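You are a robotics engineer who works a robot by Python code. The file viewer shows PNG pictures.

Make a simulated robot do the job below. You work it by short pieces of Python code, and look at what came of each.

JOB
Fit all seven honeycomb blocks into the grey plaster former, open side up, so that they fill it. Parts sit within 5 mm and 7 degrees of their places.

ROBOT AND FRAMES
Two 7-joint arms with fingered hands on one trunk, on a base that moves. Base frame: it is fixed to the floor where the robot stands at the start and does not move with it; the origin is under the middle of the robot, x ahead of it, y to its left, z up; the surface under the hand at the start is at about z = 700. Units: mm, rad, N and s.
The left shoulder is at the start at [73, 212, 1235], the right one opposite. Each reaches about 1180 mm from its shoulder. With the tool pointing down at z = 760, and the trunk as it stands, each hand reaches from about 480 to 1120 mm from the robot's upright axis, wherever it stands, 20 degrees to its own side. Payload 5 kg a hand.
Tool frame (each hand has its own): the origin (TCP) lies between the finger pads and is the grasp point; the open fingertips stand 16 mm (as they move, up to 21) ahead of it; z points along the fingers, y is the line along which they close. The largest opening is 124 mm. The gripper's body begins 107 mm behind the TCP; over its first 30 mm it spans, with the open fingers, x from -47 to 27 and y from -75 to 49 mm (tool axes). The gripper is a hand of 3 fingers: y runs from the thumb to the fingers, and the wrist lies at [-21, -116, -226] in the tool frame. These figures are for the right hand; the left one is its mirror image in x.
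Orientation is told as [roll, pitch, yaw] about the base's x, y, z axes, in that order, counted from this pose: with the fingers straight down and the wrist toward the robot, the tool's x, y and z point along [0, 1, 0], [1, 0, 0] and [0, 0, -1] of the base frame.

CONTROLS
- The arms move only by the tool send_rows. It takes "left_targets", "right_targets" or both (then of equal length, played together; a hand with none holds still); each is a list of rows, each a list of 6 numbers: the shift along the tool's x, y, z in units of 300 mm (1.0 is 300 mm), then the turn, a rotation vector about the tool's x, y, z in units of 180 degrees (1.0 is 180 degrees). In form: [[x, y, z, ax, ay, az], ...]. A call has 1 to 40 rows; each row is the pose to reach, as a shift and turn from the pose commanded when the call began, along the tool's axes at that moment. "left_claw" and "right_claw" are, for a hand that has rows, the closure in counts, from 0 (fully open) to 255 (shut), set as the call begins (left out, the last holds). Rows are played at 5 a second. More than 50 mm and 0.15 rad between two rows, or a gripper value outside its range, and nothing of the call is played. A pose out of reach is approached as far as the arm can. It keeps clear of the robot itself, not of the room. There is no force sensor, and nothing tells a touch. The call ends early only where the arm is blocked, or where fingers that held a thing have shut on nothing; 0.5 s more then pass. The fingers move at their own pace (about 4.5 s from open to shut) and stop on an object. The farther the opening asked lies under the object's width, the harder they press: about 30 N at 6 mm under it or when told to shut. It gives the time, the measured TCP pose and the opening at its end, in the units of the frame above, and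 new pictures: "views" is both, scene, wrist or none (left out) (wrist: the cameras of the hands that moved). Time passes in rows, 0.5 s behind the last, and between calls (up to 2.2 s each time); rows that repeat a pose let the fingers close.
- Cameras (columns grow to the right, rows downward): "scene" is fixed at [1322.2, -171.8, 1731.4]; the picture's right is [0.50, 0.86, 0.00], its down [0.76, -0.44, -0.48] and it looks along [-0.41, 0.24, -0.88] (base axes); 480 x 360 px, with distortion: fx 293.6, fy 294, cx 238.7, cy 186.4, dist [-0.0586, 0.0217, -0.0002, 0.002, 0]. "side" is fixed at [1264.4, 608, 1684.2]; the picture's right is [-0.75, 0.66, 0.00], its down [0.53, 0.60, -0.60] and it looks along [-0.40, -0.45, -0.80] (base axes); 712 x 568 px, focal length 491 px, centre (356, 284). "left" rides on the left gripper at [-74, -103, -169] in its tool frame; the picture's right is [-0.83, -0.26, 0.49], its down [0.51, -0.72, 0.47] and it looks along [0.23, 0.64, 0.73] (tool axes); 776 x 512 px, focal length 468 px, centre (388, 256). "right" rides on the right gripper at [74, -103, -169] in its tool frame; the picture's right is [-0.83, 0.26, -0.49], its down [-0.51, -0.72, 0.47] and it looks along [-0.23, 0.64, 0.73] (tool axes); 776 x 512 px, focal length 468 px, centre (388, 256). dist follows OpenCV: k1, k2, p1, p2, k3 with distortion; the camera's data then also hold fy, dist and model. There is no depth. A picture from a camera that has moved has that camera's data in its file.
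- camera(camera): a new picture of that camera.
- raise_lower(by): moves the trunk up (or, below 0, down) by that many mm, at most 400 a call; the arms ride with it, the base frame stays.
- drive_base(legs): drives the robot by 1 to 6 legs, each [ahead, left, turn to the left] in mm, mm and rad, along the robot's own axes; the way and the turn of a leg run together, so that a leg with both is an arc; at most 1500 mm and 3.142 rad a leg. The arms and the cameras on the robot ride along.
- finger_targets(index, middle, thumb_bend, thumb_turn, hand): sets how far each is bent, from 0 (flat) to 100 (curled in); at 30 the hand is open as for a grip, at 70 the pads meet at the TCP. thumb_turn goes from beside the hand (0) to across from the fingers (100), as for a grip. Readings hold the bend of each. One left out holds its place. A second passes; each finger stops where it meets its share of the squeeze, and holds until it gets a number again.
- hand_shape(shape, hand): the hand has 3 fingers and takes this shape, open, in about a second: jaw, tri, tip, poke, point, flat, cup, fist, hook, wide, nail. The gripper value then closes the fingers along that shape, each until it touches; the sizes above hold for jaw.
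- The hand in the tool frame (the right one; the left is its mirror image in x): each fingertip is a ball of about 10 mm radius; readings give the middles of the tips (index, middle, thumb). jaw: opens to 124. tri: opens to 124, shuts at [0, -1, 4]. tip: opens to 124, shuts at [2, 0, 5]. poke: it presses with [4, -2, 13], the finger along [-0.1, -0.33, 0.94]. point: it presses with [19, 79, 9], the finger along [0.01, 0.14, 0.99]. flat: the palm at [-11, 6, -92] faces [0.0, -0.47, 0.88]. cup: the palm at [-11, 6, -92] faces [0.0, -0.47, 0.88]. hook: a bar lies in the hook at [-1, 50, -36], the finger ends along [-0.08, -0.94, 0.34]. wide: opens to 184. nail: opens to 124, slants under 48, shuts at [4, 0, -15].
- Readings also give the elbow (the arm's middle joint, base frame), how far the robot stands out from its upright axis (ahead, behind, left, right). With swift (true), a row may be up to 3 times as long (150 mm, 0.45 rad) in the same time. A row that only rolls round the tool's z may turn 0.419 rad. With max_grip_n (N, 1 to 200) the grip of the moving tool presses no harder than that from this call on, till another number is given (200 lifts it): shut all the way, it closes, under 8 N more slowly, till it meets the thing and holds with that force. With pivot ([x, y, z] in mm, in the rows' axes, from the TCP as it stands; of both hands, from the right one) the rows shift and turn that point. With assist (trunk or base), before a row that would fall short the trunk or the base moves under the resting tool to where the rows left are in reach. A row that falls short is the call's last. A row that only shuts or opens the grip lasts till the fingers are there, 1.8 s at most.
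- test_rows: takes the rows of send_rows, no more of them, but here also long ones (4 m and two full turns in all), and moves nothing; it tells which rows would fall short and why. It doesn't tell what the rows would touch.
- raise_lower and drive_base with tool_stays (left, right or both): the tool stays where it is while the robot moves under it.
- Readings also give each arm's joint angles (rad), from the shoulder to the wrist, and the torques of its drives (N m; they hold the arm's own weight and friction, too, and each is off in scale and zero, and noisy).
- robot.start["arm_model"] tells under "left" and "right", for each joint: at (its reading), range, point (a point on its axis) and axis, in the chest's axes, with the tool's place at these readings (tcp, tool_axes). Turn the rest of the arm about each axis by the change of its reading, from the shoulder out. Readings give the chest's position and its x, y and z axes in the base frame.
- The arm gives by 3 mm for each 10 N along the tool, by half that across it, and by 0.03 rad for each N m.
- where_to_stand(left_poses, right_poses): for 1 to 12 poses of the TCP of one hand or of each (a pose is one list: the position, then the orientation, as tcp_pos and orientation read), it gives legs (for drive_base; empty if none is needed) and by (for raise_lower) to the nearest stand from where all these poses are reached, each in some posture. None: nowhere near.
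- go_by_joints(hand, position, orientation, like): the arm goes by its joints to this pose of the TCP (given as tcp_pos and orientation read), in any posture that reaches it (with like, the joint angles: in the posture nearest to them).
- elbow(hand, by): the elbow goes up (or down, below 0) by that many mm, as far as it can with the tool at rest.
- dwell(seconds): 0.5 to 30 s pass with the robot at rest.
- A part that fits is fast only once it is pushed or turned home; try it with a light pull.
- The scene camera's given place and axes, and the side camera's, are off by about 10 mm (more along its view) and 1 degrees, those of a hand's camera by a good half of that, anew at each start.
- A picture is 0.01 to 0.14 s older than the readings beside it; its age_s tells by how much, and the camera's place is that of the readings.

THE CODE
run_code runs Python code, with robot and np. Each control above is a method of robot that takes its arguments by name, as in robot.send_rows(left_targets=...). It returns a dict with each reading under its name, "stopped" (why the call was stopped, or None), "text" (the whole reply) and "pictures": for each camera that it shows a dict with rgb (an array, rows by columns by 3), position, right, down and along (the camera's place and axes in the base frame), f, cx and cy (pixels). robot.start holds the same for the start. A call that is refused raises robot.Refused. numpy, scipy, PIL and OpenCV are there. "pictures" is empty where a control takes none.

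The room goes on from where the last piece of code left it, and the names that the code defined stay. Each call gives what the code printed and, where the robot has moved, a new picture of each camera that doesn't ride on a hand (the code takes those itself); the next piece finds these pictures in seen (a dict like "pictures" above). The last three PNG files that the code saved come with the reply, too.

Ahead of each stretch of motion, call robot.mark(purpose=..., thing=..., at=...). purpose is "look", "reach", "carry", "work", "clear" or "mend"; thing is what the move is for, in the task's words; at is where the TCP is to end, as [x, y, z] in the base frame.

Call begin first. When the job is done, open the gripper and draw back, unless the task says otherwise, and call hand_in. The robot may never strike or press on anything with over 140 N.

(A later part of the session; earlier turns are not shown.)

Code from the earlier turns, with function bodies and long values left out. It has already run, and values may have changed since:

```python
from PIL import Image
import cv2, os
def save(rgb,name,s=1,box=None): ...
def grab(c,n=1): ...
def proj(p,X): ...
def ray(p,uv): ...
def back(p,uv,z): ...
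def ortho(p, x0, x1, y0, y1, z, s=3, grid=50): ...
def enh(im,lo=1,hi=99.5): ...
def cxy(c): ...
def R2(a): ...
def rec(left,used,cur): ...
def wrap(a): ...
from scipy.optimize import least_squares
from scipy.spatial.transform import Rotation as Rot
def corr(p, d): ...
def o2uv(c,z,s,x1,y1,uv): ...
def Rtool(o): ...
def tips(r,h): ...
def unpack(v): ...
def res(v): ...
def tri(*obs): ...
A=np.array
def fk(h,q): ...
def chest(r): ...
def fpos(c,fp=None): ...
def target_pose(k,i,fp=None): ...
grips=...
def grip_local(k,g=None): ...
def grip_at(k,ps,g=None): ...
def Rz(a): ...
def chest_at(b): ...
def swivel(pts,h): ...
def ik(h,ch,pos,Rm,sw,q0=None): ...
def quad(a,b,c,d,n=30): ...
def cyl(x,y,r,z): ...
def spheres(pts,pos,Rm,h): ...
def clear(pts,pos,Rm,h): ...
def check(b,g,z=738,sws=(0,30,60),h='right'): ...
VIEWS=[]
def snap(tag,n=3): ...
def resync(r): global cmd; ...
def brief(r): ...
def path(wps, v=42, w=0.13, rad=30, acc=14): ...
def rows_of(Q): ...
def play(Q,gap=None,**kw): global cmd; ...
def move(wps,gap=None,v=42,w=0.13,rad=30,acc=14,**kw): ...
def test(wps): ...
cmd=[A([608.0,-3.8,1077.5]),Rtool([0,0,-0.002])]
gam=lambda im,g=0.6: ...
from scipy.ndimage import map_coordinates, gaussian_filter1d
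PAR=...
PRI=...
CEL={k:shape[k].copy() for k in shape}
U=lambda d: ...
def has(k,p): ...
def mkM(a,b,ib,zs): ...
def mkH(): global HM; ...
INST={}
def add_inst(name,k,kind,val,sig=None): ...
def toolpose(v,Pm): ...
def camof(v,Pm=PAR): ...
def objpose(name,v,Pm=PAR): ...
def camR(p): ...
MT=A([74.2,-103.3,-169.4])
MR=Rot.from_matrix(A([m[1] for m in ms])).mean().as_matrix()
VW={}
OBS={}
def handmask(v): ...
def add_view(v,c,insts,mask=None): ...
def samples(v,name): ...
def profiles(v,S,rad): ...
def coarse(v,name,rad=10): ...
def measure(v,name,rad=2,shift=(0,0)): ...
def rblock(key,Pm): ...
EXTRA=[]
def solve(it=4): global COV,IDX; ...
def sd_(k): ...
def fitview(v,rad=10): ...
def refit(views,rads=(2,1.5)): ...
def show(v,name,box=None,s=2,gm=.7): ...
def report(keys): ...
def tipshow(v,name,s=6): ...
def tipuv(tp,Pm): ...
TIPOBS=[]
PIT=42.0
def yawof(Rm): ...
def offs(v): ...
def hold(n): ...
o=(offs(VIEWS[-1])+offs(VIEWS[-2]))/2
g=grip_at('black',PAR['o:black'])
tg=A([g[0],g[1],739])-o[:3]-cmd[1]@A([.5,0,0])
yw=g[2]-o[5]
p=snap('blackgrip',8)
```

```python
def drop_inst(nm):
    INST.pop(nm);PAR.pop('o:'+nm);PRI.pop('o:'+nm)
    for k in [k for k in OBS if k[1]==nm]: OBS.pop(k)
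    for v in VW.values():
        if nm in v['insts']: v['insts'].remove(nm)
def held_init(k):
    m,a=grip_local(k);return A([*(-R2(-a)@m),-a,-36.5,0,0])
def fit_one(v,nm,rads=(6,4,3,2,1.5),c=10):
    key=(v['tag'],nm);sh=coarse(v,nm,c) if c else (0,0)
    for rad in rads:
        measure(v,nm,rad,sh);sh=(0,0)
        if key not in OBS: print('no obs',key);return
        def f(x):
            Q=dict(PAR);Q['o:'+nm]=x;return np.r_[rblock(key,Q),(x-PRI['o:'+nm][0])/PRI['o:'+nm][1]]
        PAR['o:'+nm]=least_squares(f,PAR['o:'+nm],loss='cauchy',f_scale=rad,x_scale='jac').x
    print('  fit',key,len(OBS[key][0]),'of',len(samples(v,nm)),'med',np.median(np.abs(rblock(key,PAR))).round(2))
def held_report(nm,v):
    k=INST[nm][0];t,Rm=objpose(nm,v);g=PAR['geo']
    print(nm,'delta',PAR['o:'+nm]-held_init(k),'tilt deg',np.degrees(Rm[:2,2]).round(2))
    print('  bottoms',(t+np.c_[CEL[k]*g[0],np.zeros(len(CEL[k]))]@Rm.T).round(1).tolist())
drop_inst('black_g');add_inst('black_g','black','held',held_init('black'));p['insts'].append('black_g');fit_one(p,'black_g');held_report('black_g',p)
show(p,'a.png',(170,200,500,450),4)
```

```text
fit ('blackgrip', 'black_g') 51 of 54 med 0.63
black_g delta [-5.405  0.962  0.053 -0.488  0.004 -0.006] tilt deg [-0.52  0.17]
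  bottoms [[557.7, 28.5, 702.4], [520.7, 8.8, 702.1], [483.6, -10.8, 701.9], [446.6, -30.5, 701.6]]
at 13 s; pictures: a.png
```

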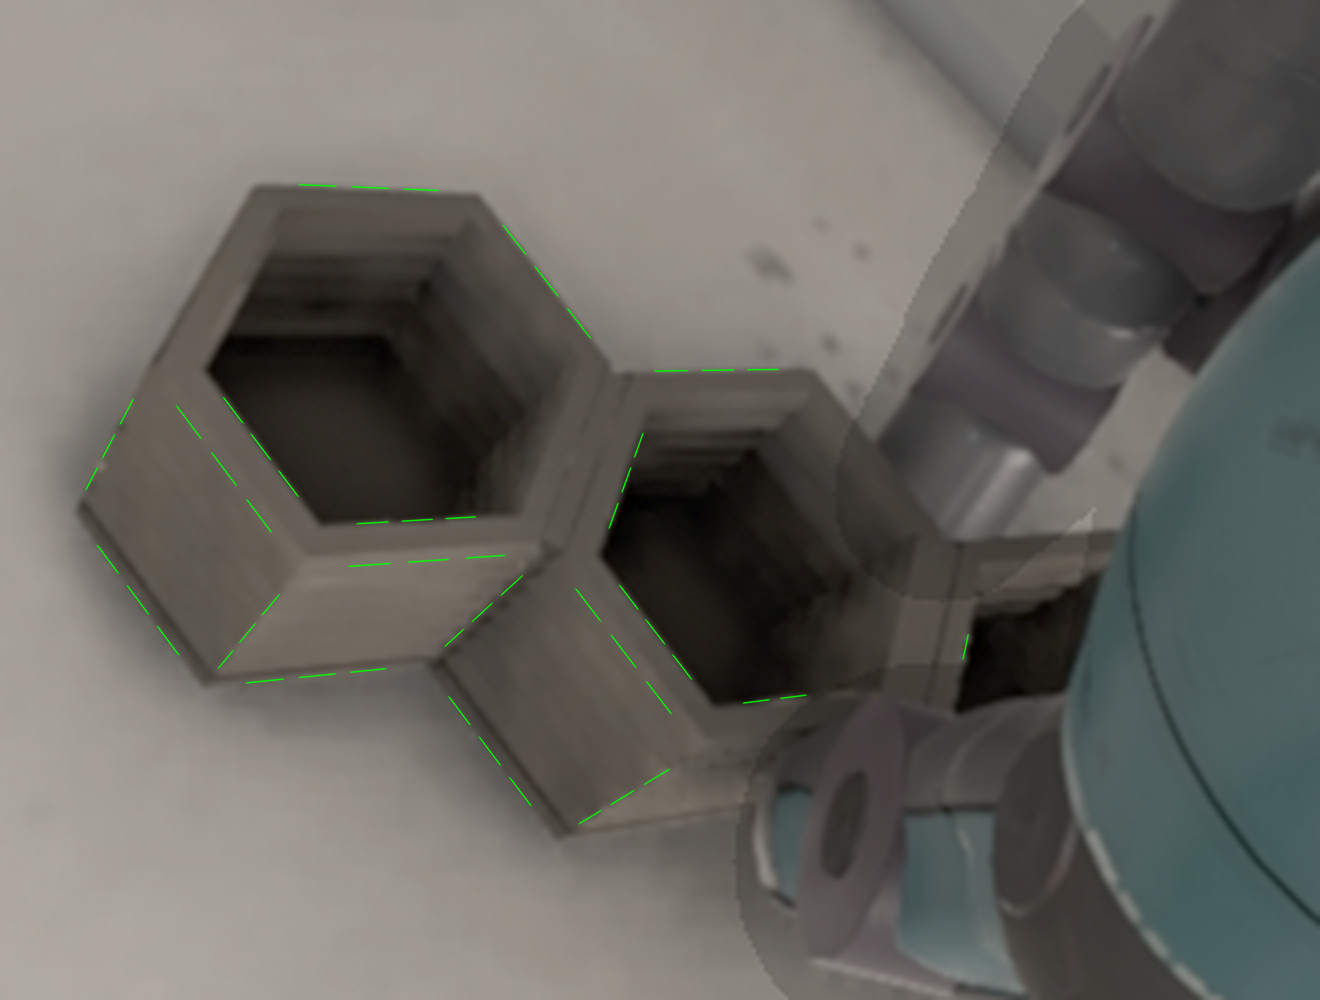

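```python
def tool_for(nm,ps,zb,level=True):
    o=PAR['o:'+nm];Rt=Rot.from_rotvec([o[4],o[5],0]).as_matrix();k=INST[nm][0]
    Rh=Rz(ps[2]-o[2]);Rl=Rh@Rt.T if level else Rh
    c=np.r_[CEL[k].mean(0)*PIT,0];cw=A([ps[0],ps[1],zb])+Rz(ps[2])@c
    t=cw-Rl@Rt@(A([o[0],o[1],o[3]])+Rz(o[2])@c)
    return t,Rl@Rtool([0,0,0])
def wp(T,o):
    e=yawof(Rot.from_rotvec(-o[3:]).as_matrix()@T[1]);return [*(T[0]-o[:3]),e[2],e[0],e[1]]
def tgt(k): return target_pose(k,grips[k][0],PAR['o:former'])
def zfloor(): return PAR['geo'][4]+PAR['geo'][6]
def err_report(nm,v):
    k=INST[nm][0];t,Rm=objpose(nm,v);T=tgt(k);B=t+np.c_[CEL[k]*PIT,np.zeros(len(CEL[k]))]@Rm.T
    Bt=np.c_[T[:2]+CEL[k]*PIT@R2(T[2]).T,np.full(len(CEL[k]),zfloor())]
    print(nm,'cell errors',(B-Bt).round(2).tolist(),'yaw deg',np.degrees(wrap(np.arctan2(Rm[1,0],Rm[0,0])-T[2])).round(2),'tilt',np.degrees(Rm[:2,2]).round(2))
PLACED=[]
def look_held(tag,k,prev,extra=(),box=(60,0,560,512),s=2.3,mask=None):
    global PIT
    p=snap(tag,8);nm=tag+'_h';add_inst(nm,k,'held',PAR['o:'+prev],[4,4,.08,3,.06,.06]);add_view(p,'right',['former',nm]+PLACED+list(extra),mask)
    fit_one(p,nm)
    for n2 in p['insts']:
        if n2!=nm:
            sh=coarse(p,n2,5);measure(p,n2,2.5,sh)
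            if (tag,n2) in OBS: print('  ',n2,sh,len(OBS[tag,n2][0]),end='')
    print();solve(4);refit([p]);PIT=PAR['geo'][0]
    report(['geo','mount','o:former']);print('change in hand',PAR['o:'+nm]-PAR['o:'+prev],'offs',offs(p));err_report(nm,p)
    show(p,'a.png',box,s);return p,nm
o=offs(p);w1=wp(tool_for('black_g',tgt('black'),zfloor()+26,False),o);print(w1)
robot.mark(purpose='carry',thing='black honeycomb block',at=[float(w1[0]),float(w1[1]),748])
e=yawof(cmd[1])
move([[cmd[0][0],cmd[0][1],795,e[2]],[w1[0],w1[1],795,*w1[3:]],w1],v=28,acc=8,rad=20)
p,nm=look_held('black_hover','black','black_g')
```

```text
[np.float64(506.0820629193598), np.float64(-144.22785203215815), np.float64(773.8694439531696), np.float64(-1.5493802911687178), np.float64(-0.0024700523104592698), np.float64(-0.0006467038714284001)]
t 16.0 stopped None tcp [506.2, -144.7, 775.9] [-0.001, 0.0, -1.551] cmd [ 506.1 -144.2  773.9] gap 19.9 tips [[2.3, 18.2, 5.0], [-12.5, -2.7, -72.2], [0.1, -21.6, 3.1]] bend [64.0, 100.0, 62.0, 100.0]
   q [0.476, 0.26, -0.105, 1.606, -0.382, -1.838, 1.48] tq [31.31, 7.33, 6.73, 16.04, -1.51, 0.46, -0.23] elbow [51.6, -66.8, 917.7] sw 19.0 chest [-124.4, 262.5, 1360.5] {}
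   EXTRA {"right joints allow a turn about the tool's z of": [2.269, -4.887]}
  fit ('black_hover', 'black_hover_h') 45 of 54 med 0.56
   former [-1. -1.] 128
geo [ 41.959   0.88    5.008  37.461 702.338  27.81    9.88   -0.117] +- [0.071 0.027 0.027 0.146 0.714 0.268 0.267 0.036]
mount [-2.506  0.146  4.239 -0.001  0.004  0.003] +- [0.313 0.335 0.611 0.001 0.001 0.001]
o:former [ 654.343 -131.966    0.073] +- [0.341 0.481 0.002]
change in hand [-1.352  0.766  0.02   0.444  0.009  0.026] offs [-0.516 -0.134  1.648 -0.    -0.001 -0.002]
black_hover_h cell errors [[-0.25, 2.13, 27.27], [-0.18, 1.29, 26.71], [-0.1, 0.45, 26.16], [-0.03, -0.39, 25.61]] yaw deg 1.15 tilt [-0.66 -1.04]
at 16 s; pictures: scene, side, a.png
```

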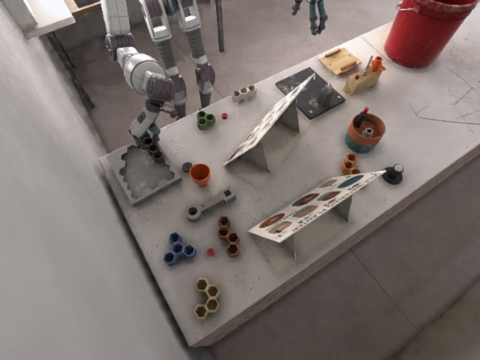

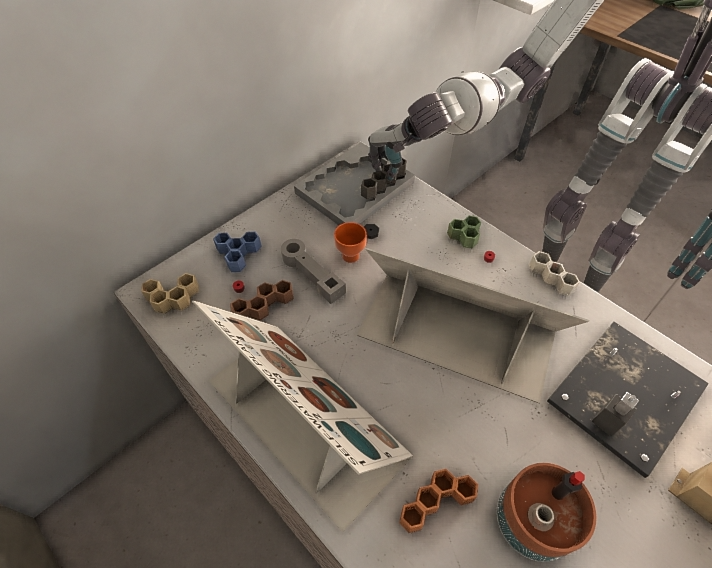

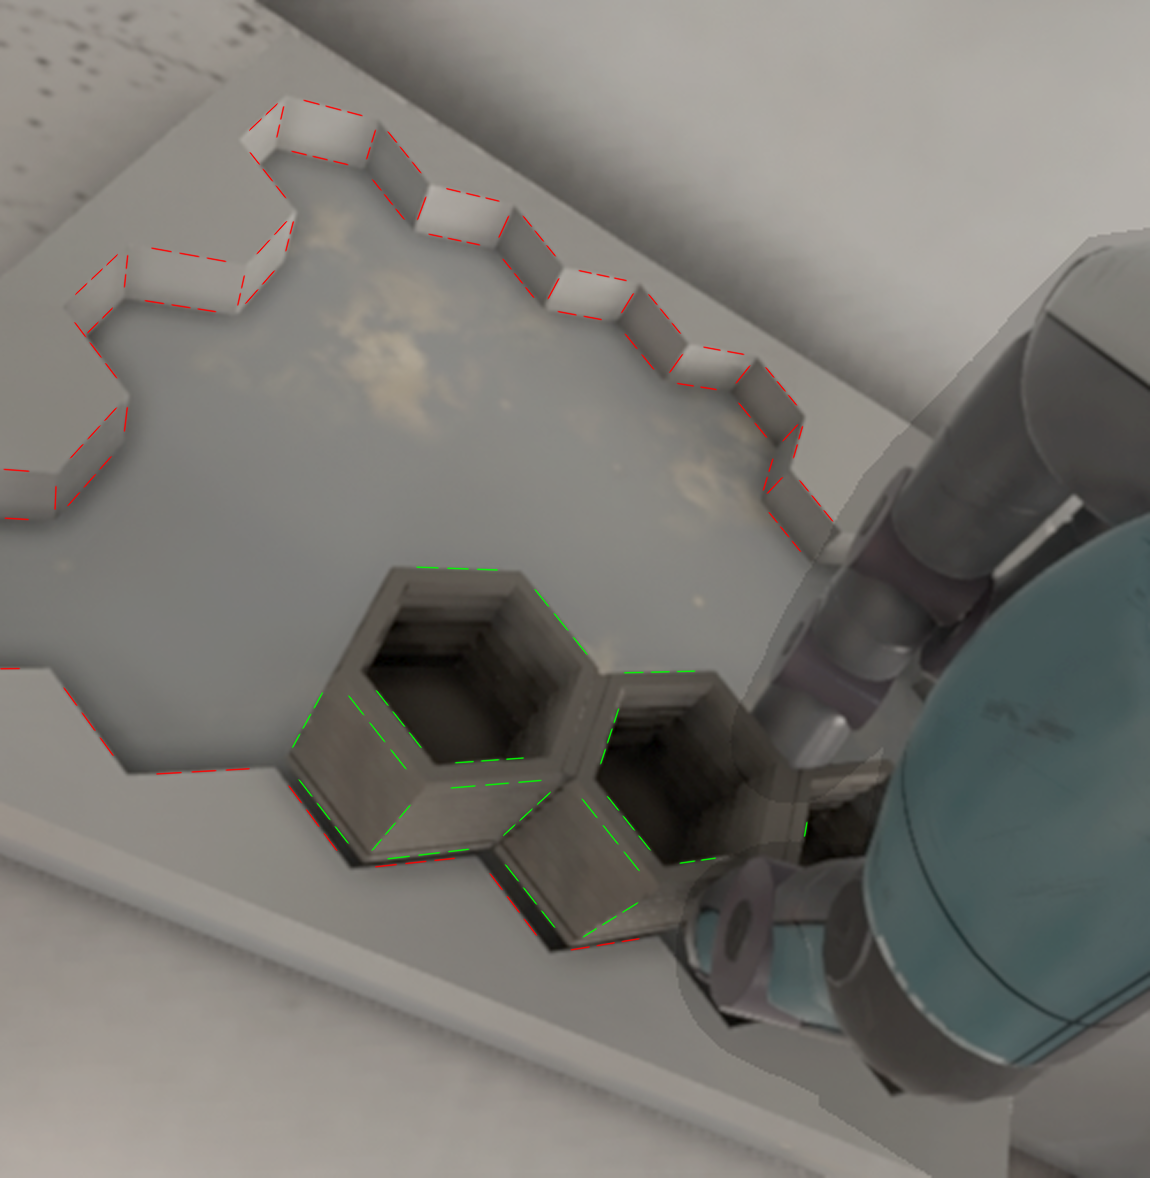

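```python
a=VW['blackgrip']['rgb'];b=VW['black_hover']['rgb']
cr=lambda im:cv2.resize(np.clip(im[235:425,175:365].astype(float)*2.0,0,255).astype(np.uint8),None,fx=4,fy=4,interpolation=cv2.INTER_CUBIC)
save(np.hstack([cr(a),cr(b)]),'a.png')
for key in [('blackgrip','black_g'),('black_hover',nm),('black778','black'),('black850','black')]:
    r=rblock(key,PAR)*OBS[key][3]
    print(key)
    for ty in set(OBS[key][4]): print('  ',ty,r[OBS[key][4]==ty].round(1))
print(sd_('o:'+nm))
save(np.clip(b[300:420,175:330].astype(float)*2,0,255),'b.png',9)
```

```text
('blackgrip', 'black_g')
   bot [-0.   0.2 -0.  -0.8 -0.8 -0.7  0.1  0.1  0.2]
   in [-0.2 -0.   0.  -0.1  0.4  0.1  0.9  0.5  0.  -0.2 -0.2 -0.2  0.  -0.1 -0.6]
   top [ 0.2  0.2  0.1 -0.3 -0.3 -0.2  0.8  1.   1.   0.6  1.2  0.  -0.1 -0.2  1.2]
   vcave [ 0.1 -0.6 -0.8]
   vert [ 0.3 -0.2 -0.4 -0.  -0.  -0.1  0.1  0.2 -0. ]
('black_hover', 'black_hover_h')
   bot [-0.3 -0.1 -0.1  0.4  0.5  0.4 -0.1  0.   0. ]
   in [-0.1  0.  -0.1  0.2 -0.   0.6 -0.   0.1  0.1 -0.1 -0.1 -0.1  0.  -0.3  0.2]
   top [ 0.2  0.3  0.3 -0.2 -0.1 -0.2  1.   1.1 -0.1 -0.   0.1  1.4  1.4  1.5]
   vcave [0.3 0.5 0.6]
   vert [-0.3 -0.1 -0.2 -0.3 -0.2 -0.2 -0.7 -0.7  0.2]
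('black778', 'black')
   bot [-1.4 -0.6 -0.6 -0.8 -1.  -1.  -0.  -0.3 -0.5 -0.   0.1]
   in [-0.1 -0.   0.   0.3  0.1  0.1 -0.1 -0.2 -0.2 -0.1 -0.   0.1  0.4  0.1  0.5 -0.1 -0.2  0.2]
   top [ 0.  -0.  -0.1 -0.1 -0.2 -0.1  0.   0.1  0.1  0.1  0.4  0.7  0.6  0.5 -0.1 -0.  -0.1  0.3  0.4  0.4  0.8 -0.2 -0.1 -0.1  0.2 -0.   0.1]
   vcave [ 0.1 -0.9  0.1  0.  -0.1]
   vert [-0.2 -0.1 -0.  -0.1 -0.3 -0.3]
('black850', 'black')
   bot [-0.2 -0.4 -0.3 -0.3 -0.4 -0.4 -0.7 -0.3 -0.3]
   in [ 0.1  0.2  0.2 -0.3  0.1  0.5 -0.3 -0.5 -0.1  0.2  0.   0.5 -0.1  0.1 -0.2 -0.1]
   top [ 0.1  0.1  0.1 -0.1 -0.   0.1  0.2  0.2  0.2 -0.  -0.4 -0.9 -1.8 -1.8 -1.8 -0.3 -0.2 -0.1 -0.1  0.   0.  -1.4 -0.1 -0.  -0.4  0.1 -0.2  0.  -1.5 -0.5  0.7]
   vcave [0.1]
   vert [-0.2 -0.1]
[0.382 0.272 0.003 0.595 0.003 0.002]
at 16 s; pictures: a.png, b.png
```

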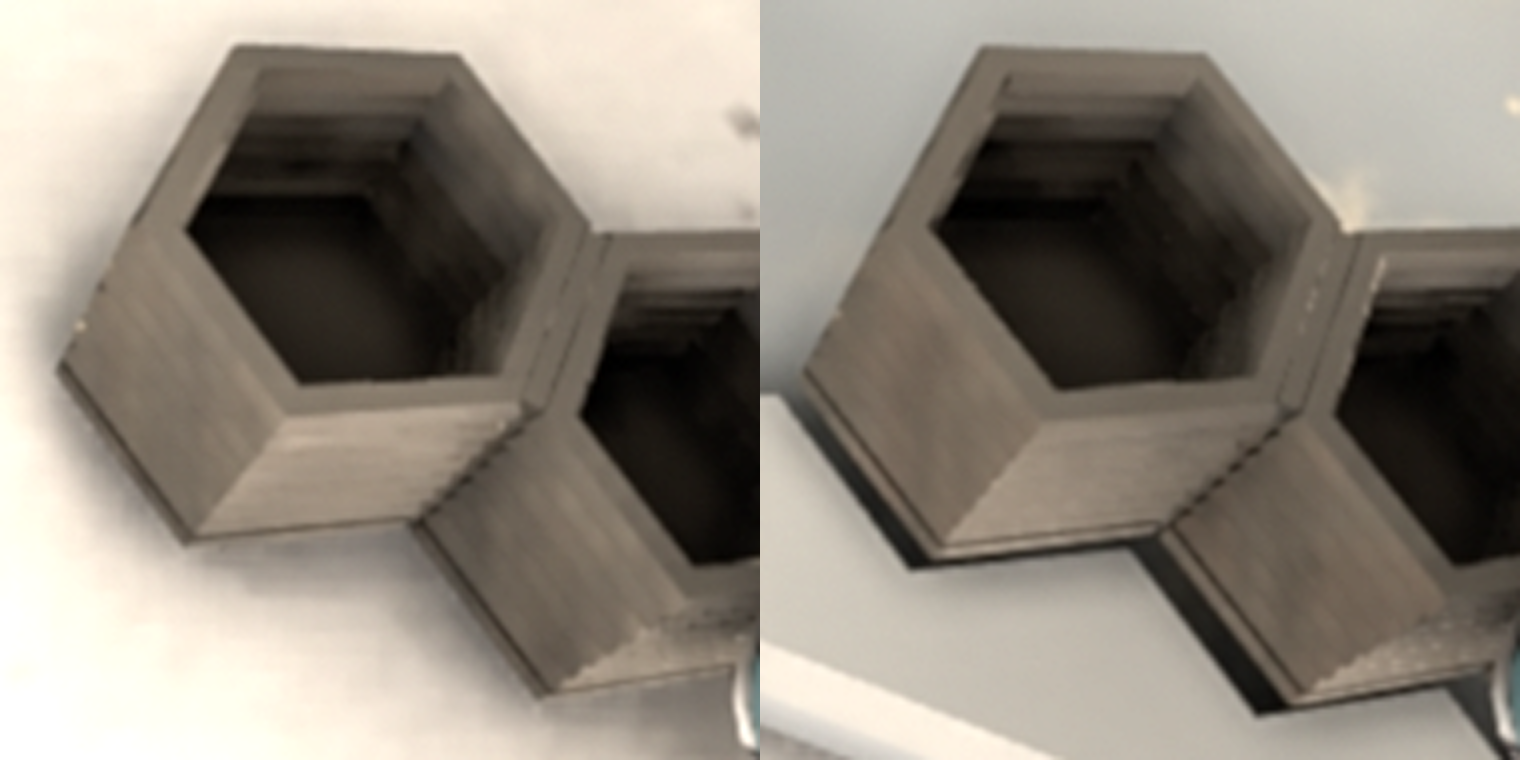

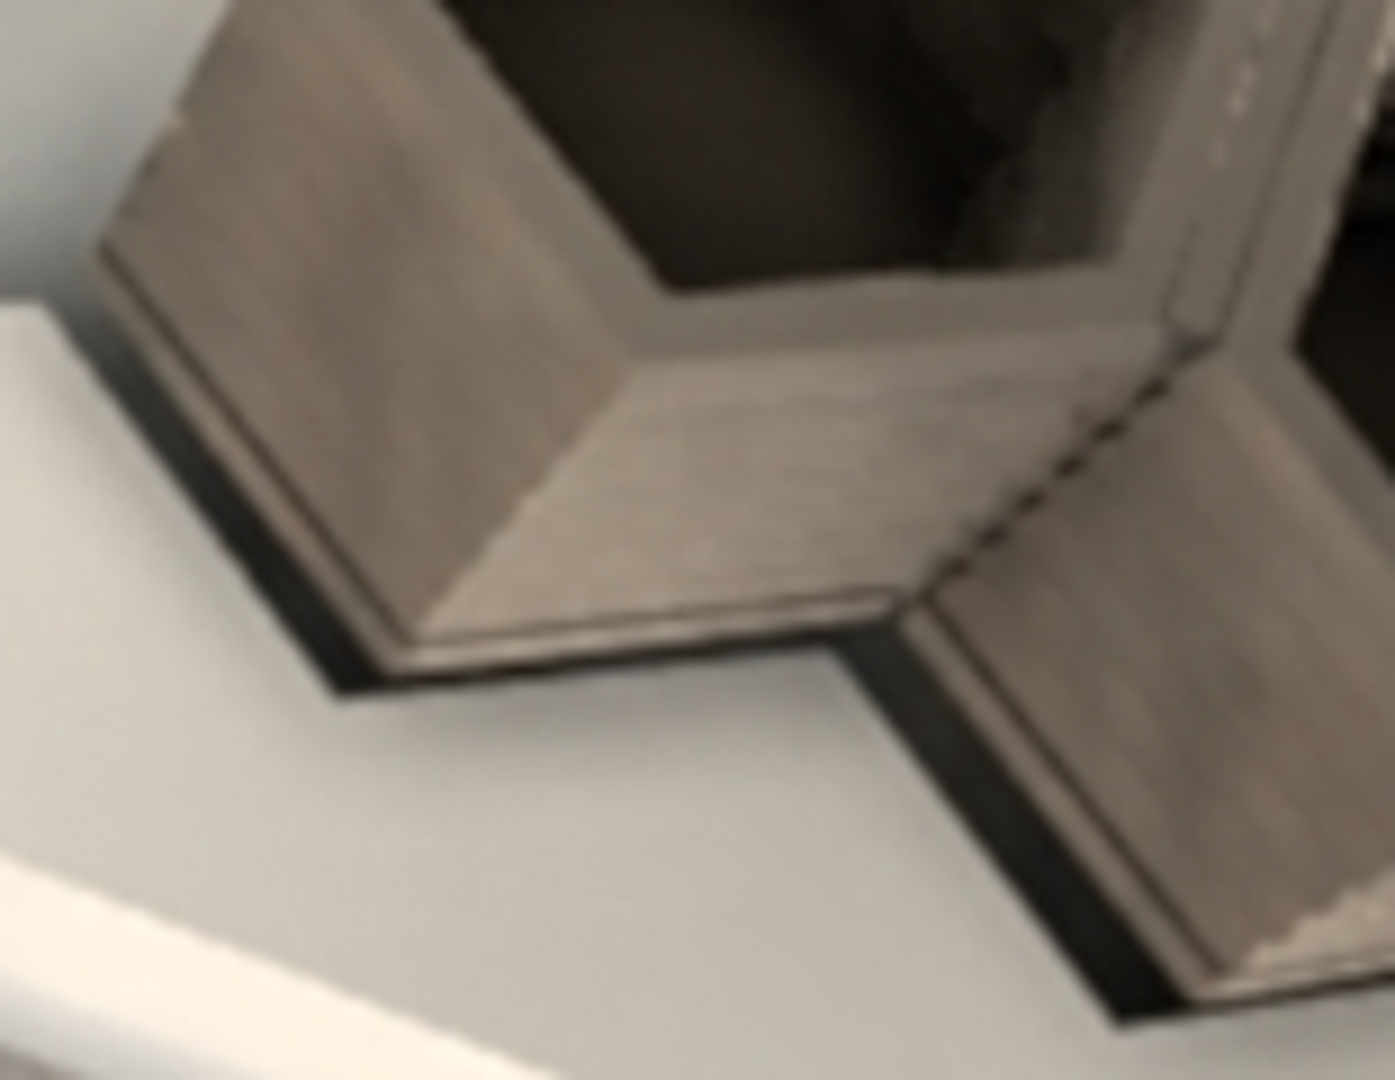

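```python
GAM=1.0
def profiles(v,S,rad):
    uv=A([s[1] for s in S]);tv=A([s[2] for s in S]);n=tv[:,::-1]*[1,-1]/np.linalg.norm(tv,axis=1)[:,None]
    ds=np.arange(-rad-2,rad+2.01,.25);ts=np.linspace(-1,1,7)
    Pp=(uv[:,None,None]+n[:,None,None]*ds[None,:,None,None]+tv[:,None,None]*ts[None,None,:,None]).astype(np.float32).reshape(len(S),-1,2)
    I=cv2.remap(v['img'],Pp[...,0],Pp[...,1],cv2.INTER_CUBIC,borderMode=cv2.BORDER_REPLICATE).reshape(len(S),len(ds),7,3)
    I=(I**2/255).mean(2);L=(I/255)**GAM;m=np.clip(gaussian_filter1d(L.mean(2),40,axis=1,mode='nearest'),1e-3,1)**(1/GAM)
    G=np.linalg.norm(gaussian_filter1d(L,2,axis=1,order=1),axis=2)*4*255/(GAM*m**(GAM-1))
    lev=np.sqrt(np.clip(gaussian_filter1d(I.mean(2),8,axis=1),20,255)/128)
    return uv,n,ds,G,lev
for GAM in [1.0,2.2,1.6]:
    refit(VW.values(),(1.5,));r=np.concatenate([rblock(k,PAR) for k in OBS if VW[k[0]]['c']=='right'])
    print(GAM,len(r),np.log(1+(r/1.5)**2).mean(),PAR['geo'],PAR['mount']);err_report(nm,p)
```

```text
1.0 742 0.20677825212635526 [ 41.95    0.857   5.02   37.34  702.441  27.749   9.82   -0.113] [-2.487  0.169  4.216 -0.001  0.004  0.003]
black_hover_h cell errors [[-0.24, 2.13, 27.33], [-0.16, 1.3, 26.77], [-0.09, 0.46, 26.21], [-0.02, -0.38, 25.66]] yaw deg 1.15 tilt [-0.66 -1.06]
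2.2 742 0.1852857441400791 [ 41.917   0.826   4.789  37.337 702.717  27.544   9.63   -0.047] [-2.488  0.123  4.149 -0.002  0.004  0.003]
black_hover_h cell errors [[-0.19, 1.89, 27.27], [-0.11, 1.02, 26.68], [-0.03, 0.16, 26.09], [0.04, -0.7, 25.5]] yaw deg 1.18 tilt [-0.72 -0.96]
1.6 737 0.18399072081186718 [ 41.926   0.855   4.866  37.455 702.581  27.698   9.778  -0.079] [-2.518  0.117  4.121 -0.002  0.004  0.003]
black_hover_h cell errors [[-0.29, 1.89, 27.01], [-0.22, 1.05, 26.49], [-0.14, 0.21, 25.96], [-0.07, -0.63, 25.44]] yaw deg 1.15 tilt [-0.63 -0.99]
at 16 s; pictures: none, as the robot has not moved
```

```python
GAM=1.9
def aim(nm,v,dz,bias=(0,0),level=True):
    T=tgt(INST[nm][0]).copy();T[:2]+=bias;return wp(tool_for(nm,T,zfloor()+dz,level),offs(v))
move([aim(nm,p,20.5,(0.1,-0.3))],v=5,acc=3)
p,nm=look_held('black_rim','black',nm)
```

```text
t 16.7 stopped None tcp [505.8, -146.0, 768.9] [-0.013, -0.017, -1.571] cmd [ 506.7 -144.5  768.2] gap 19.9 tips [[2.3, 18.2, 5.0], [-12.5, -2.7, -72.2], [1.5, -22.6, 3.1]] bend [64.0, 100.0, 62.0, 100.0]
   q [0.483, 0.253, -0.113, 1.58, -0.405, -1.843, 1.497] tq [32.0, 6.91, 6.96, 16.12, -1.47, 0.24, -0.27] elbow [55.0, -63.8, 918.9] sw 18.0 chest [-124.3, 262.5, 1360.5] {}
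   EXTRA {"right joints allow a turn about the tool's z of": [2.269, -4.887]}
  fit ('black_rim', 'black_rim_h') 48 of 53 med 0.84
   former [ 0. -1.] 129
geo [ 41.939   0.829   4.9    37.421 702.522  27.731   9.803  -0.068] +- [0.068 0.025 0.026 0.147 0.653 0.26  0.255 0.027]
mount [-2.483  0.199  4.043 -0.001  0.004  0.003] +- [0.291 0.311 0.557 0.001 0.001 0.001]
o:former [ 654.34  -131.924    0.073] +- [0.307 0.442 0.002]
change in hand [-0.626  0.304  0.031 -2.941  0.072  0.031] offs [-0.895 -0.093  0.826 -0.    -0.002 -0.003]
black_rim_h cell errors [[2.68, 1.61, 21.88], [2.91, 0.4, 18.7], [3.13, -0.8, 15.53], [3.36, -2.01, 12.36]] yaw deg 1.67 tilt [-4.18 -1.7 ]
at 17 s; pictures: scene, side, a.png
```

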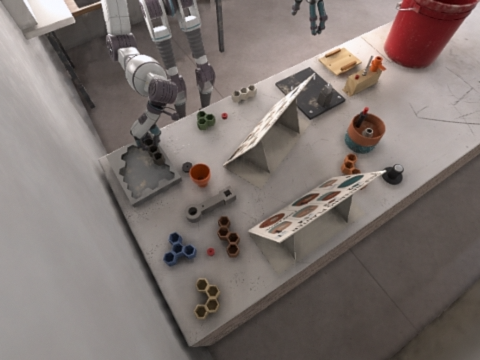

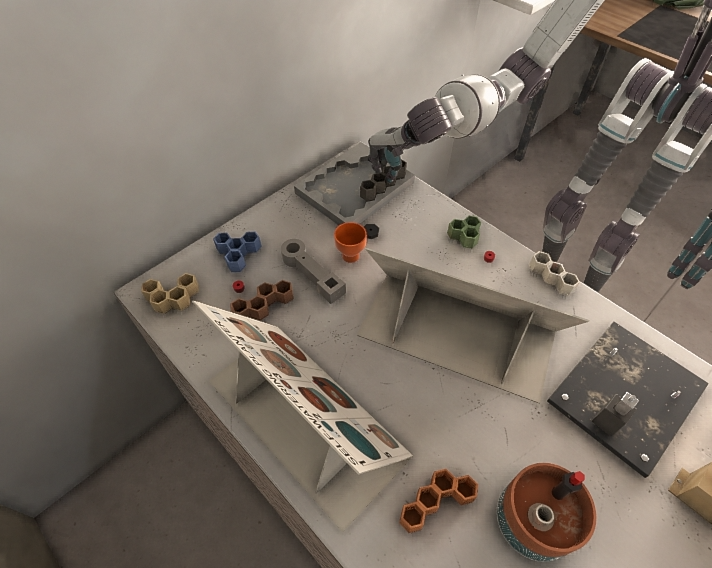

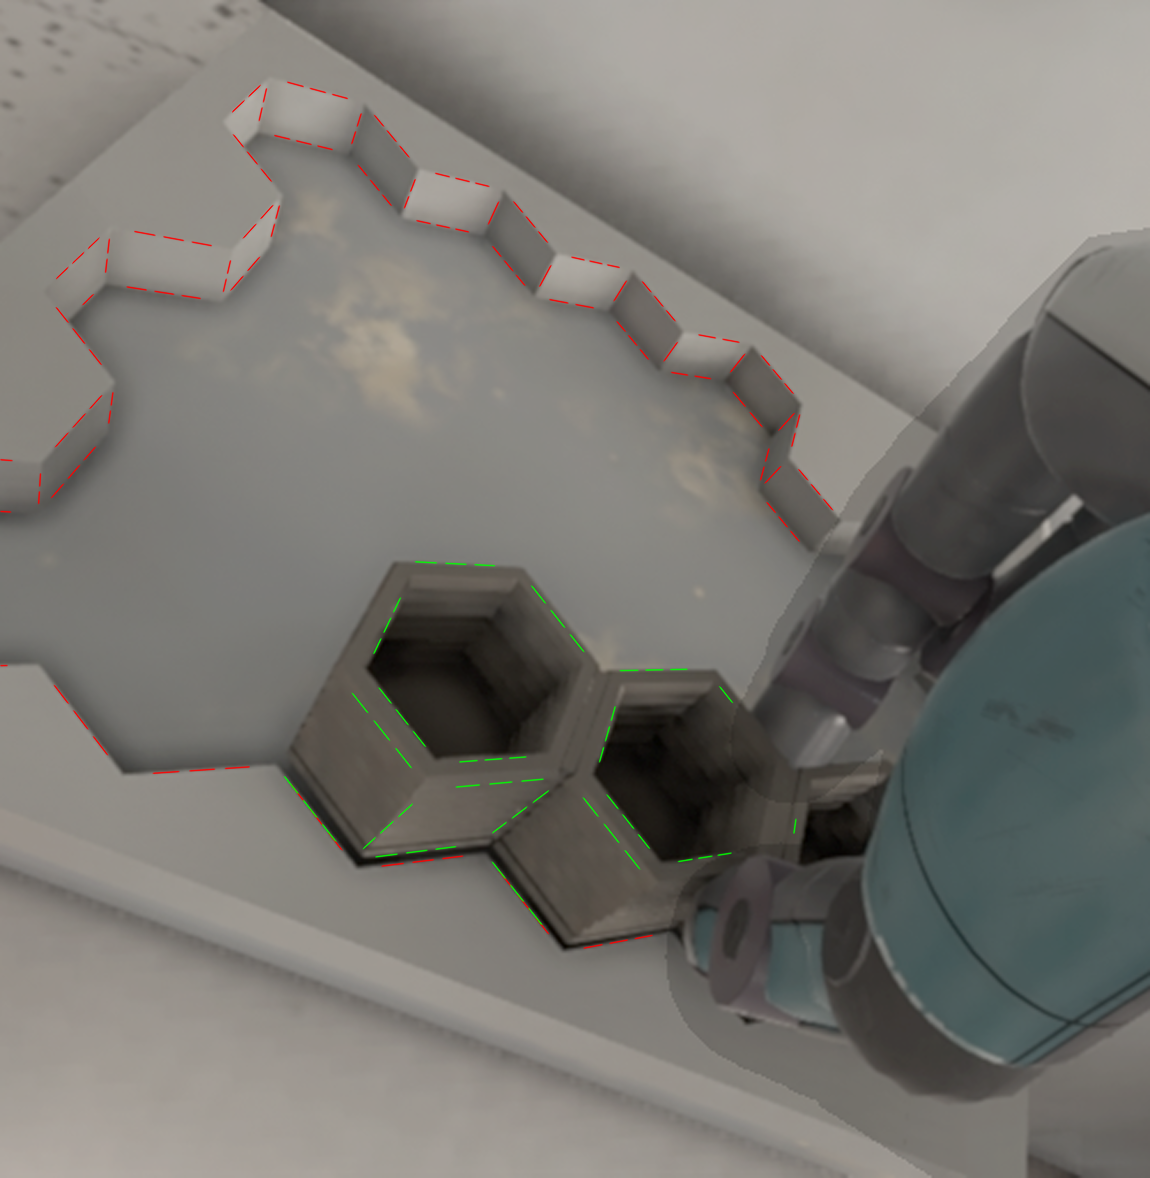

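```python
def fit_one(v,nm,c=10):
    key=(v['tag'],nm);x0=PAR['o:'+nm].copy();best=None
    for cc,rads in [(0,(2,1.5,1.5,1,1)),(c,(3,2,1.5,1,1)),(c,(6,4,3,2,1.5,1,1))]:
        PAR['o:'+nm]=x0.copy();sh=coarse(v,nm,cc) if cc else (0,0)
        for rad in rads:
            measure(v,nm,rad,sh);sh=(0,0)
            if key not in OBS: break
            if rad>1.2:
                m=OBS[key][4]!='bot';OBS[key]=[a[m] for a in OBS[key]]
            def f(x):
                Q=dict(PAR);Q['o:'+nm]=x;return np.r_[rblock(key,Q),(x-PRI['o:'+nm][0])/PRI['o:'+nm][1]*rad]
            PAR['o:'+nm]=least_squares(f,PAR['o:'+nm],loss='cauchy',f_scale=max(rad,1.5),x_scale='jac').x
        if key not in OBS: continue
        sc=np.exp(-.5*(rblock(key,PAR)*OBS[key][3]/.4)**2).sum()/len(samples(v,nm))
        print('   try',round(sc,2),(PAR['o:'+nm]-x0).round(3))
        if best is None or sc>best[0]: best=(sc,PAR['o:'+nm].copy(),OBS[key])
    if best: PAR['o:'+nm]=best[1];OBS[key]=best[2]
    else: PAR['o:'+nm]=x0;print('NO FIT')
def refit(views,rads=(1.5,1.2)):
    for rad in rads:
        for v in views:
            for nm in v['insts']: measure(v,nm,rad if v['c']=='right' and INST[nm][1]!='held' else 1)
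        solve(3)
PAR['o:'+nm]=PAR['o:black_hover_h'].copy();fit_one(p,nm);refit([p]);err_report(nm,p);print(PAR['o:'+nm]-PAR['o:black_hover_h'],offs(p))
show(p,'a.png',(170,220,450,440),5)
```

```text
try 0.72 [ 0.719  0.342 -0.012  0.139  0.003 -0.001]
   try 0.72 [ 0.722  0.341 -0.012  0.137  0.003 -0.001]
   try 0.72 [ 0.72   0.342 -0.012  0.137  0.003 -0.001]
black_rim_h cell errors [[0.11, -0.92, 20.19], [0.07, -0.37, 20.03], [0.04, 0.19, 19.87], [0.0, 0.74, 19.71]] yaw deg -0.76 tilt [-0.22  0.04]
[ 0.725  0.341 -0.012  0.122  0.003 -0.001] [-0.868 -0.105  0.828 -0.    -0.002 -0.003]
at 17 s; pictures: a.png
```

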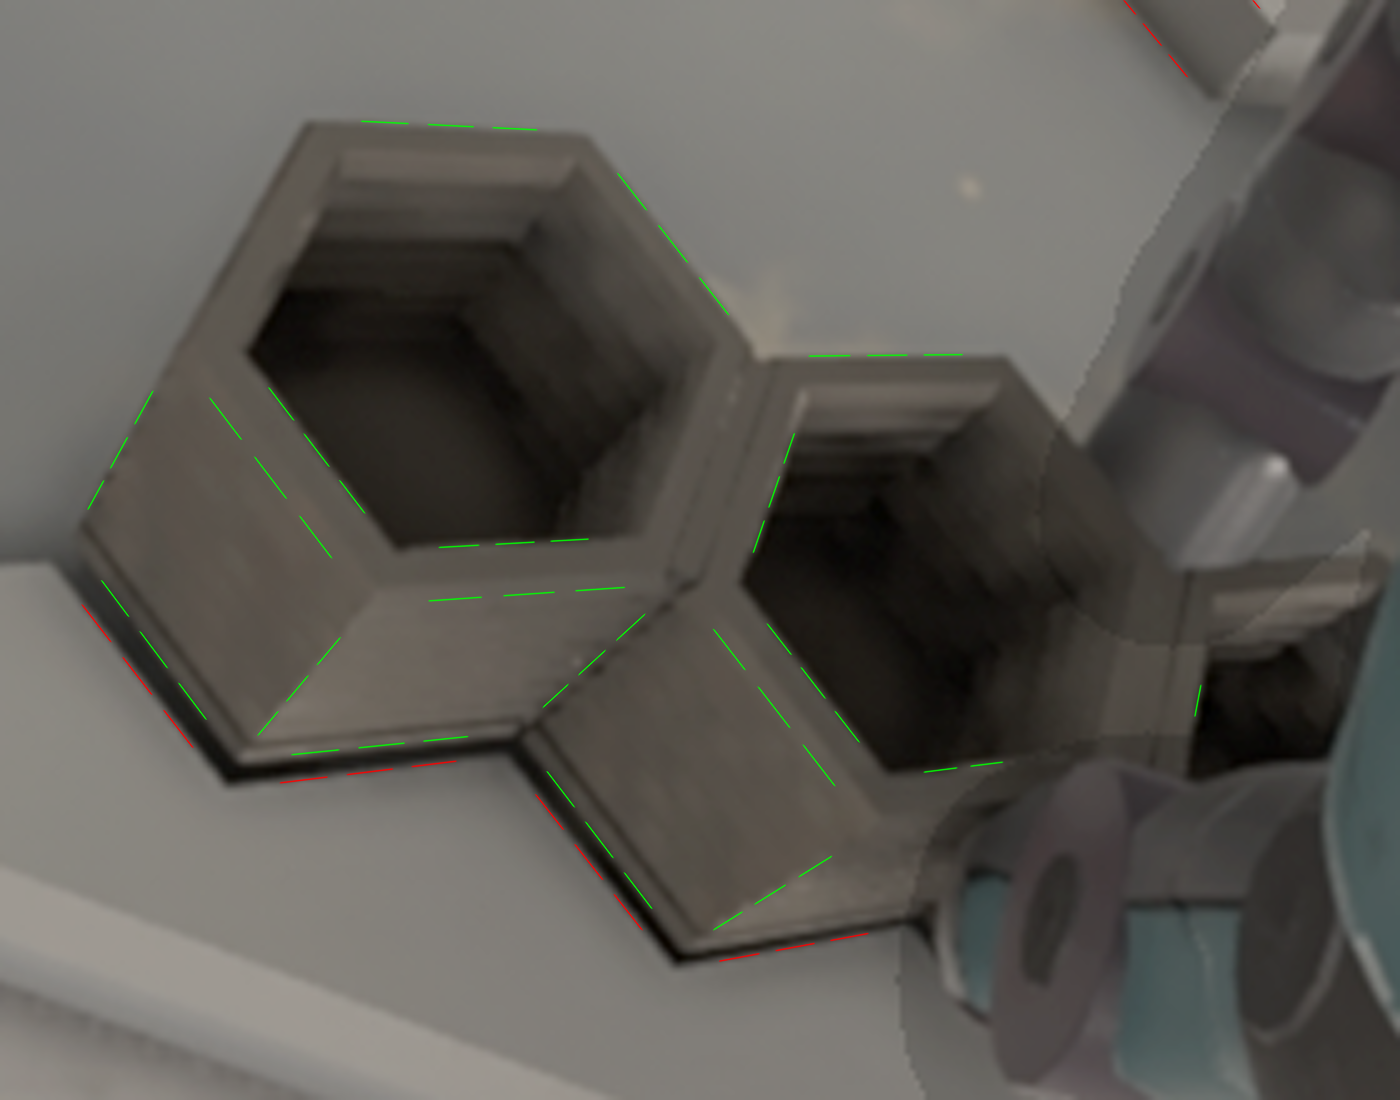

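```python
move([aim(nm,p,19.8,(0.4,-0.3),False),aim(nm,p,13,(0.4,-0.3),False)] if False else [aim(nm,p,19.8,(0.4,-0.3)),aim(nm,p,13,(0.4,-0.3))],v=2.5,acc=2,rad=0.5,w=0.012)
p,nm=look_held('black_in','black',nm,box=(120,150,480,450),s=3.5)
```

```text
t 18.0 stopped None tcp [506.3, -145.2, 762.9] [-0.021, -0.013, -1.555] cmd [ 507.2 -144.7  761.3] gap 19.7 tips [[2.3, 18.2, 5.0], [-12.5, -2.7, -72.2], [1.5, -22.6, 3.1]] bend [64.0, 100.0, 62.0, 100.0]
   q [0.483, 0.255, -0.113, 1.567, -0.398, -1.829, 1.487] tq [31.79, 6.74, 6.93, 16.03, -1.5, 0.45, -0.25] elbow [53.6, -63.5, 918.5] sw 19.0 chest [-124.4, 262.5, 1360.5] {}
   EXTRA {"right joints allow a turn about the tool's z of": [2.269, -4.887]}
   try 0.66 [-0.111  0.05   0.001 -0.051  0.006  0.004]
   try 0.7 [-0.111  0.049  0.001 -0.049  0.006  0.005]
   try 0.63 [ 0.144 -0.034 -0.001 -0.15   0.002  0.   ]
   former [0.5 0.5] 131
geo [ 41.961   0.815   4.886  37.405 702.354  27.727   9.791  -0.067] +- [0.066 0.024 0.024 0.137 0.62  0.254 0.248 0.023]
mount [-2.516  0.237  3.934 -0.001  0.004  0.003] +- [0.277 0.299 0.53  0.001 0.001 0.001]
o:former [ 654.333 -132.022    0.073] +- [0.291 0.422 0.002]
change in hand [-0.145  0.057  0.001  0.001  0.006  0.006] offs [-0.529 -0.362  1.828  0.003  0.003  0.001]
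black_in_h cell errors [[0.91, 0.25, 14.23], [0.93, 0.05, 14.15], [0.95, -0.15, 14.06], [0.96, -0.35, 13.98]] yaw deg 0.27 tilt [-0.08 -0.46]
at 18 s; pictures: scene, side, a.png
```

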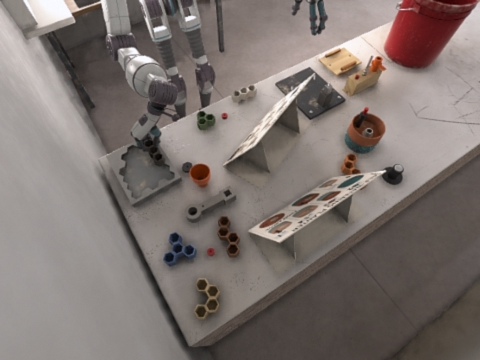

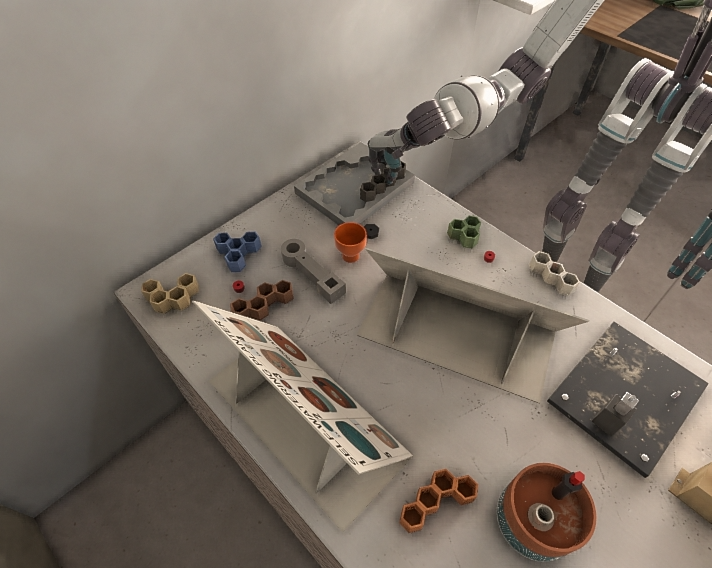

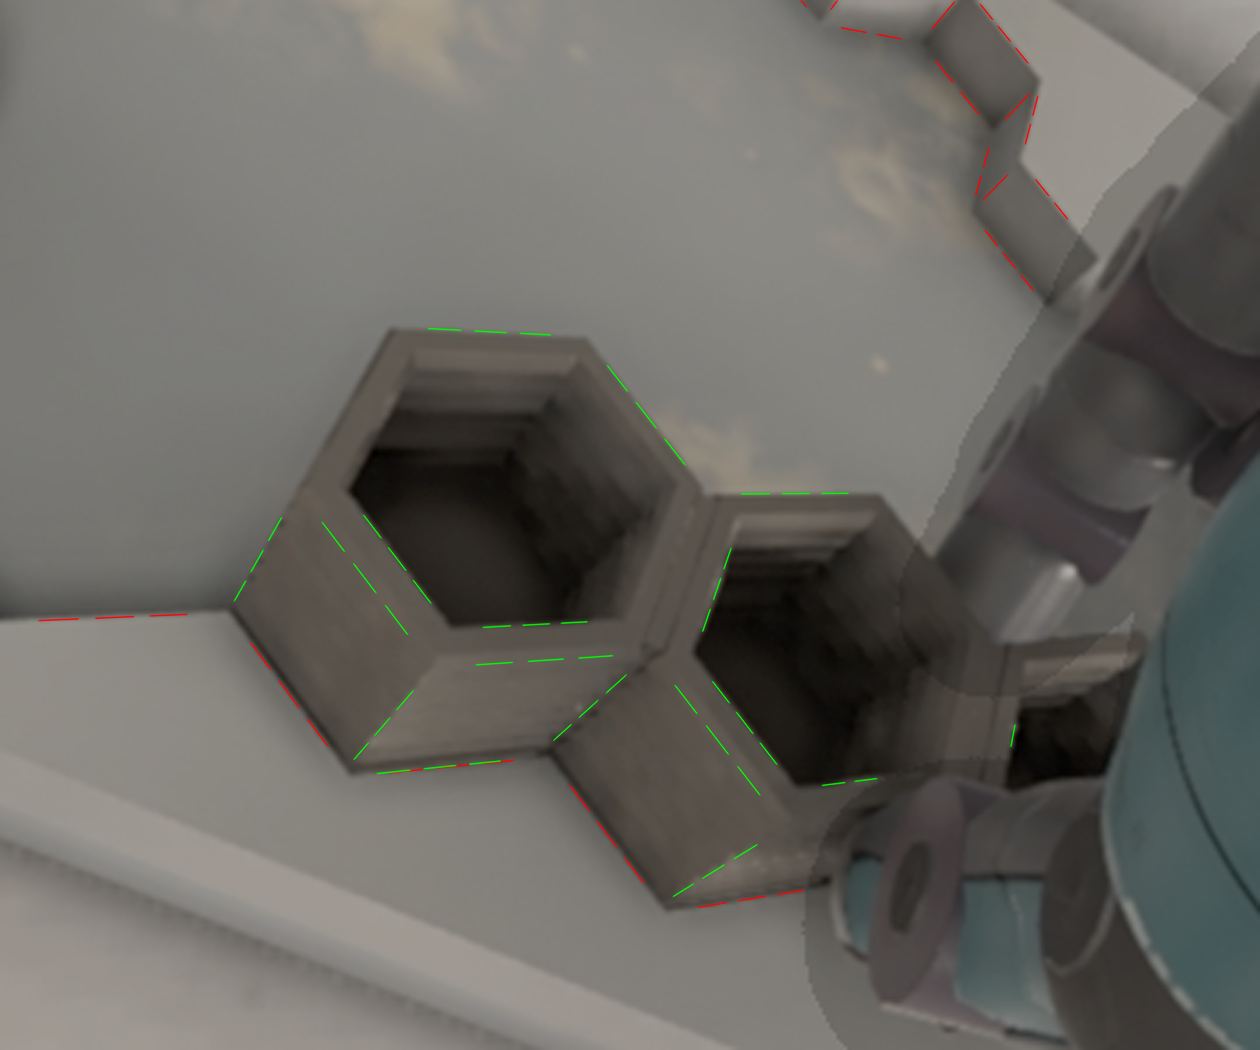

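```python
def seat(nm,v,dz=-0.3,bias=(0,0)):
    k=INST[nm][0];t,Rm=objpose(nm,v);T=tgt(k);c=CEL[k].mean(0)*PIT
    d=A([*(T[:2]+R2(T[2])@c+bias),zfloor()+dz+10])-(t+Rm@np.r_[c,10]);e=yawof(cmd[1])
    return [*(cmd[0]+d),e[2]-.7*wrap(np.arctan2(Rm[1,0],Rm[0,0])-T[2]),e[0],e[1]]
def up(z):
    e=yawof(cmd[1]);return [cmd[0][0],cmd[0][1],z,e[2],e[0],e[1]]
def placed_report():
    for n2 in PLACED:
        k=INST[n2][0];o=PAR['o:'+n2];T=tgt(k)
        print(n2,((o[:2]+CEL[k]*PIT@R2(o[2]).T)-(T[:2]+CEL[k]*PIT@R2(T[2]).T)).round(2).tolist(),'yaw',np.degrees(wrap(o[2]-T[2])).round(2))
def look_placed(tag,k=None,box=(0,0,600,512),s=2.2,mask=None):
    p=snap(tag,8)
    for i,n2 in enumerate(PLACED):
        n3=INST[n2][0]+'@'+tag;add_inst(n3,INST[n2][0],'in',PAR['o:'+n2],[1,1,.02]);PLACED[i]=n3
    if k: add_inst(k+'@'+tag,k,'in',tgt(k),[3,3,.05]);PLACED.append(k+'@'+tag)
    add_view(p,'right',['former']+PLACED,mask);fitview(p,5);solve(5);refit([p]);report(['geo','o:former']);placed_report();show(p,'a.png',box,s);return p
move([seat(nm,p,bias=(-.2,.2))],v=5,acc=3)
robot.mark(purpose='clear',thing='black honeycomb block',at=[float(cmd[0][0]),float(cmd[0][1]),800])
play(hold(1),gap=43)
move([up(800)],v=25,acc=8)
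p=look_placed('black_done','black')
```

```text
t 19.2 stopped None tcp [505.4, -144.4, 751.1] [-0.015, -0.015, -1.561] cmd [ 506.1 -144.4  746.9] gap 19.7 tips [[2.3, 18.2, 5.0], [-12.5, -2.7, -72.2], [0.9, -21.2, 3.0]] bend [64.0, 100.0, 62.0, 100.0]
   q [0.478, 0.248, -0.113, 1.543, -0.405, -1.806, 1.503] tq [28.36, 5.79, 6.53, 13.35, -0.76, 0.27, -0.29] elbow [48.7, -61.6, 915.6] sw 18.0 chest [-124.4, 265.0, 1362.1] {}
   EXTRA {"right joints allow a turn about the tool's z of": [2.269, -4.887]}
t 20.8 stopped None tcp [505.5, -144.7, 749.3] [-0.015, -0.015, -1.561] cmd [ 506.1 -144.4  746.9] gap 45.2 tips [[1.3, 31.6, 5.9], [-13.9, -4.6, -57.3], [0.0, -31.6, 3.3]] bend [55.0, 93.0, 55.0, 100.0]
   q [0.475, 0.246, -0.113, 1.545, -0.405, -1.805, 1.506] tq [30.93, 6.66, 6.75, 15.4, -1.2, 0.3, -0.33] elbow [50.6, -61.4, 915.5] sw 18.0 chest [-125.3, 263.7, 1362.5] {}
   EXTRA {"right joints allow a turn about the tool's z of": [2.269, -4.887]}
t 22.2 stopped None tcp [506.0, -145.0, 801.9] [-0.015, -0.015, -1.561] cmd [ 506.1 -144.4  800. ] gap 44.6 tips [[0.7, 31.2, 5.4], [-13.9, -4.6, -57.3], [0.0, -31.6, 3.3]] bend [55.0, 93.0, 55.0, 100.0]
   q [0.499, 0.267, -0.113, 1.637, -0.396, -1.904, 1.456] tq [32.02, 6.31, 6.61, 14.9, -1.26, 0.28, -0.34] elbow [60.0, -71.3, 921.8] sw 19.0 chest [-125.0, 263.6, 1362.2] {}
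   EXTRA {"right joints allow a turn about the tool's z of": [2.269, -5.061]}
  coarse black_done former [-3. -2.] 124
  coarse black_done black@black_done [-1. -3.] 46
geo [ 41.956   0.814   4.859  37.699 701.963  28.086  10.176  -0.084] +- [0.065 0.023 0.022 0.132 0.608 0.249 0.241 0.02 ]
o:former [ 654.547 -131.963    0.074] +- [0.281 0.408 0.002]
black@black_done [[-0.18, -1.47], [-0.21, -1.09], [-0.23, -0.7], [-0.26, -0.31]] yaw -0.53
at 22 s; pictures: scene, side, a.png
```

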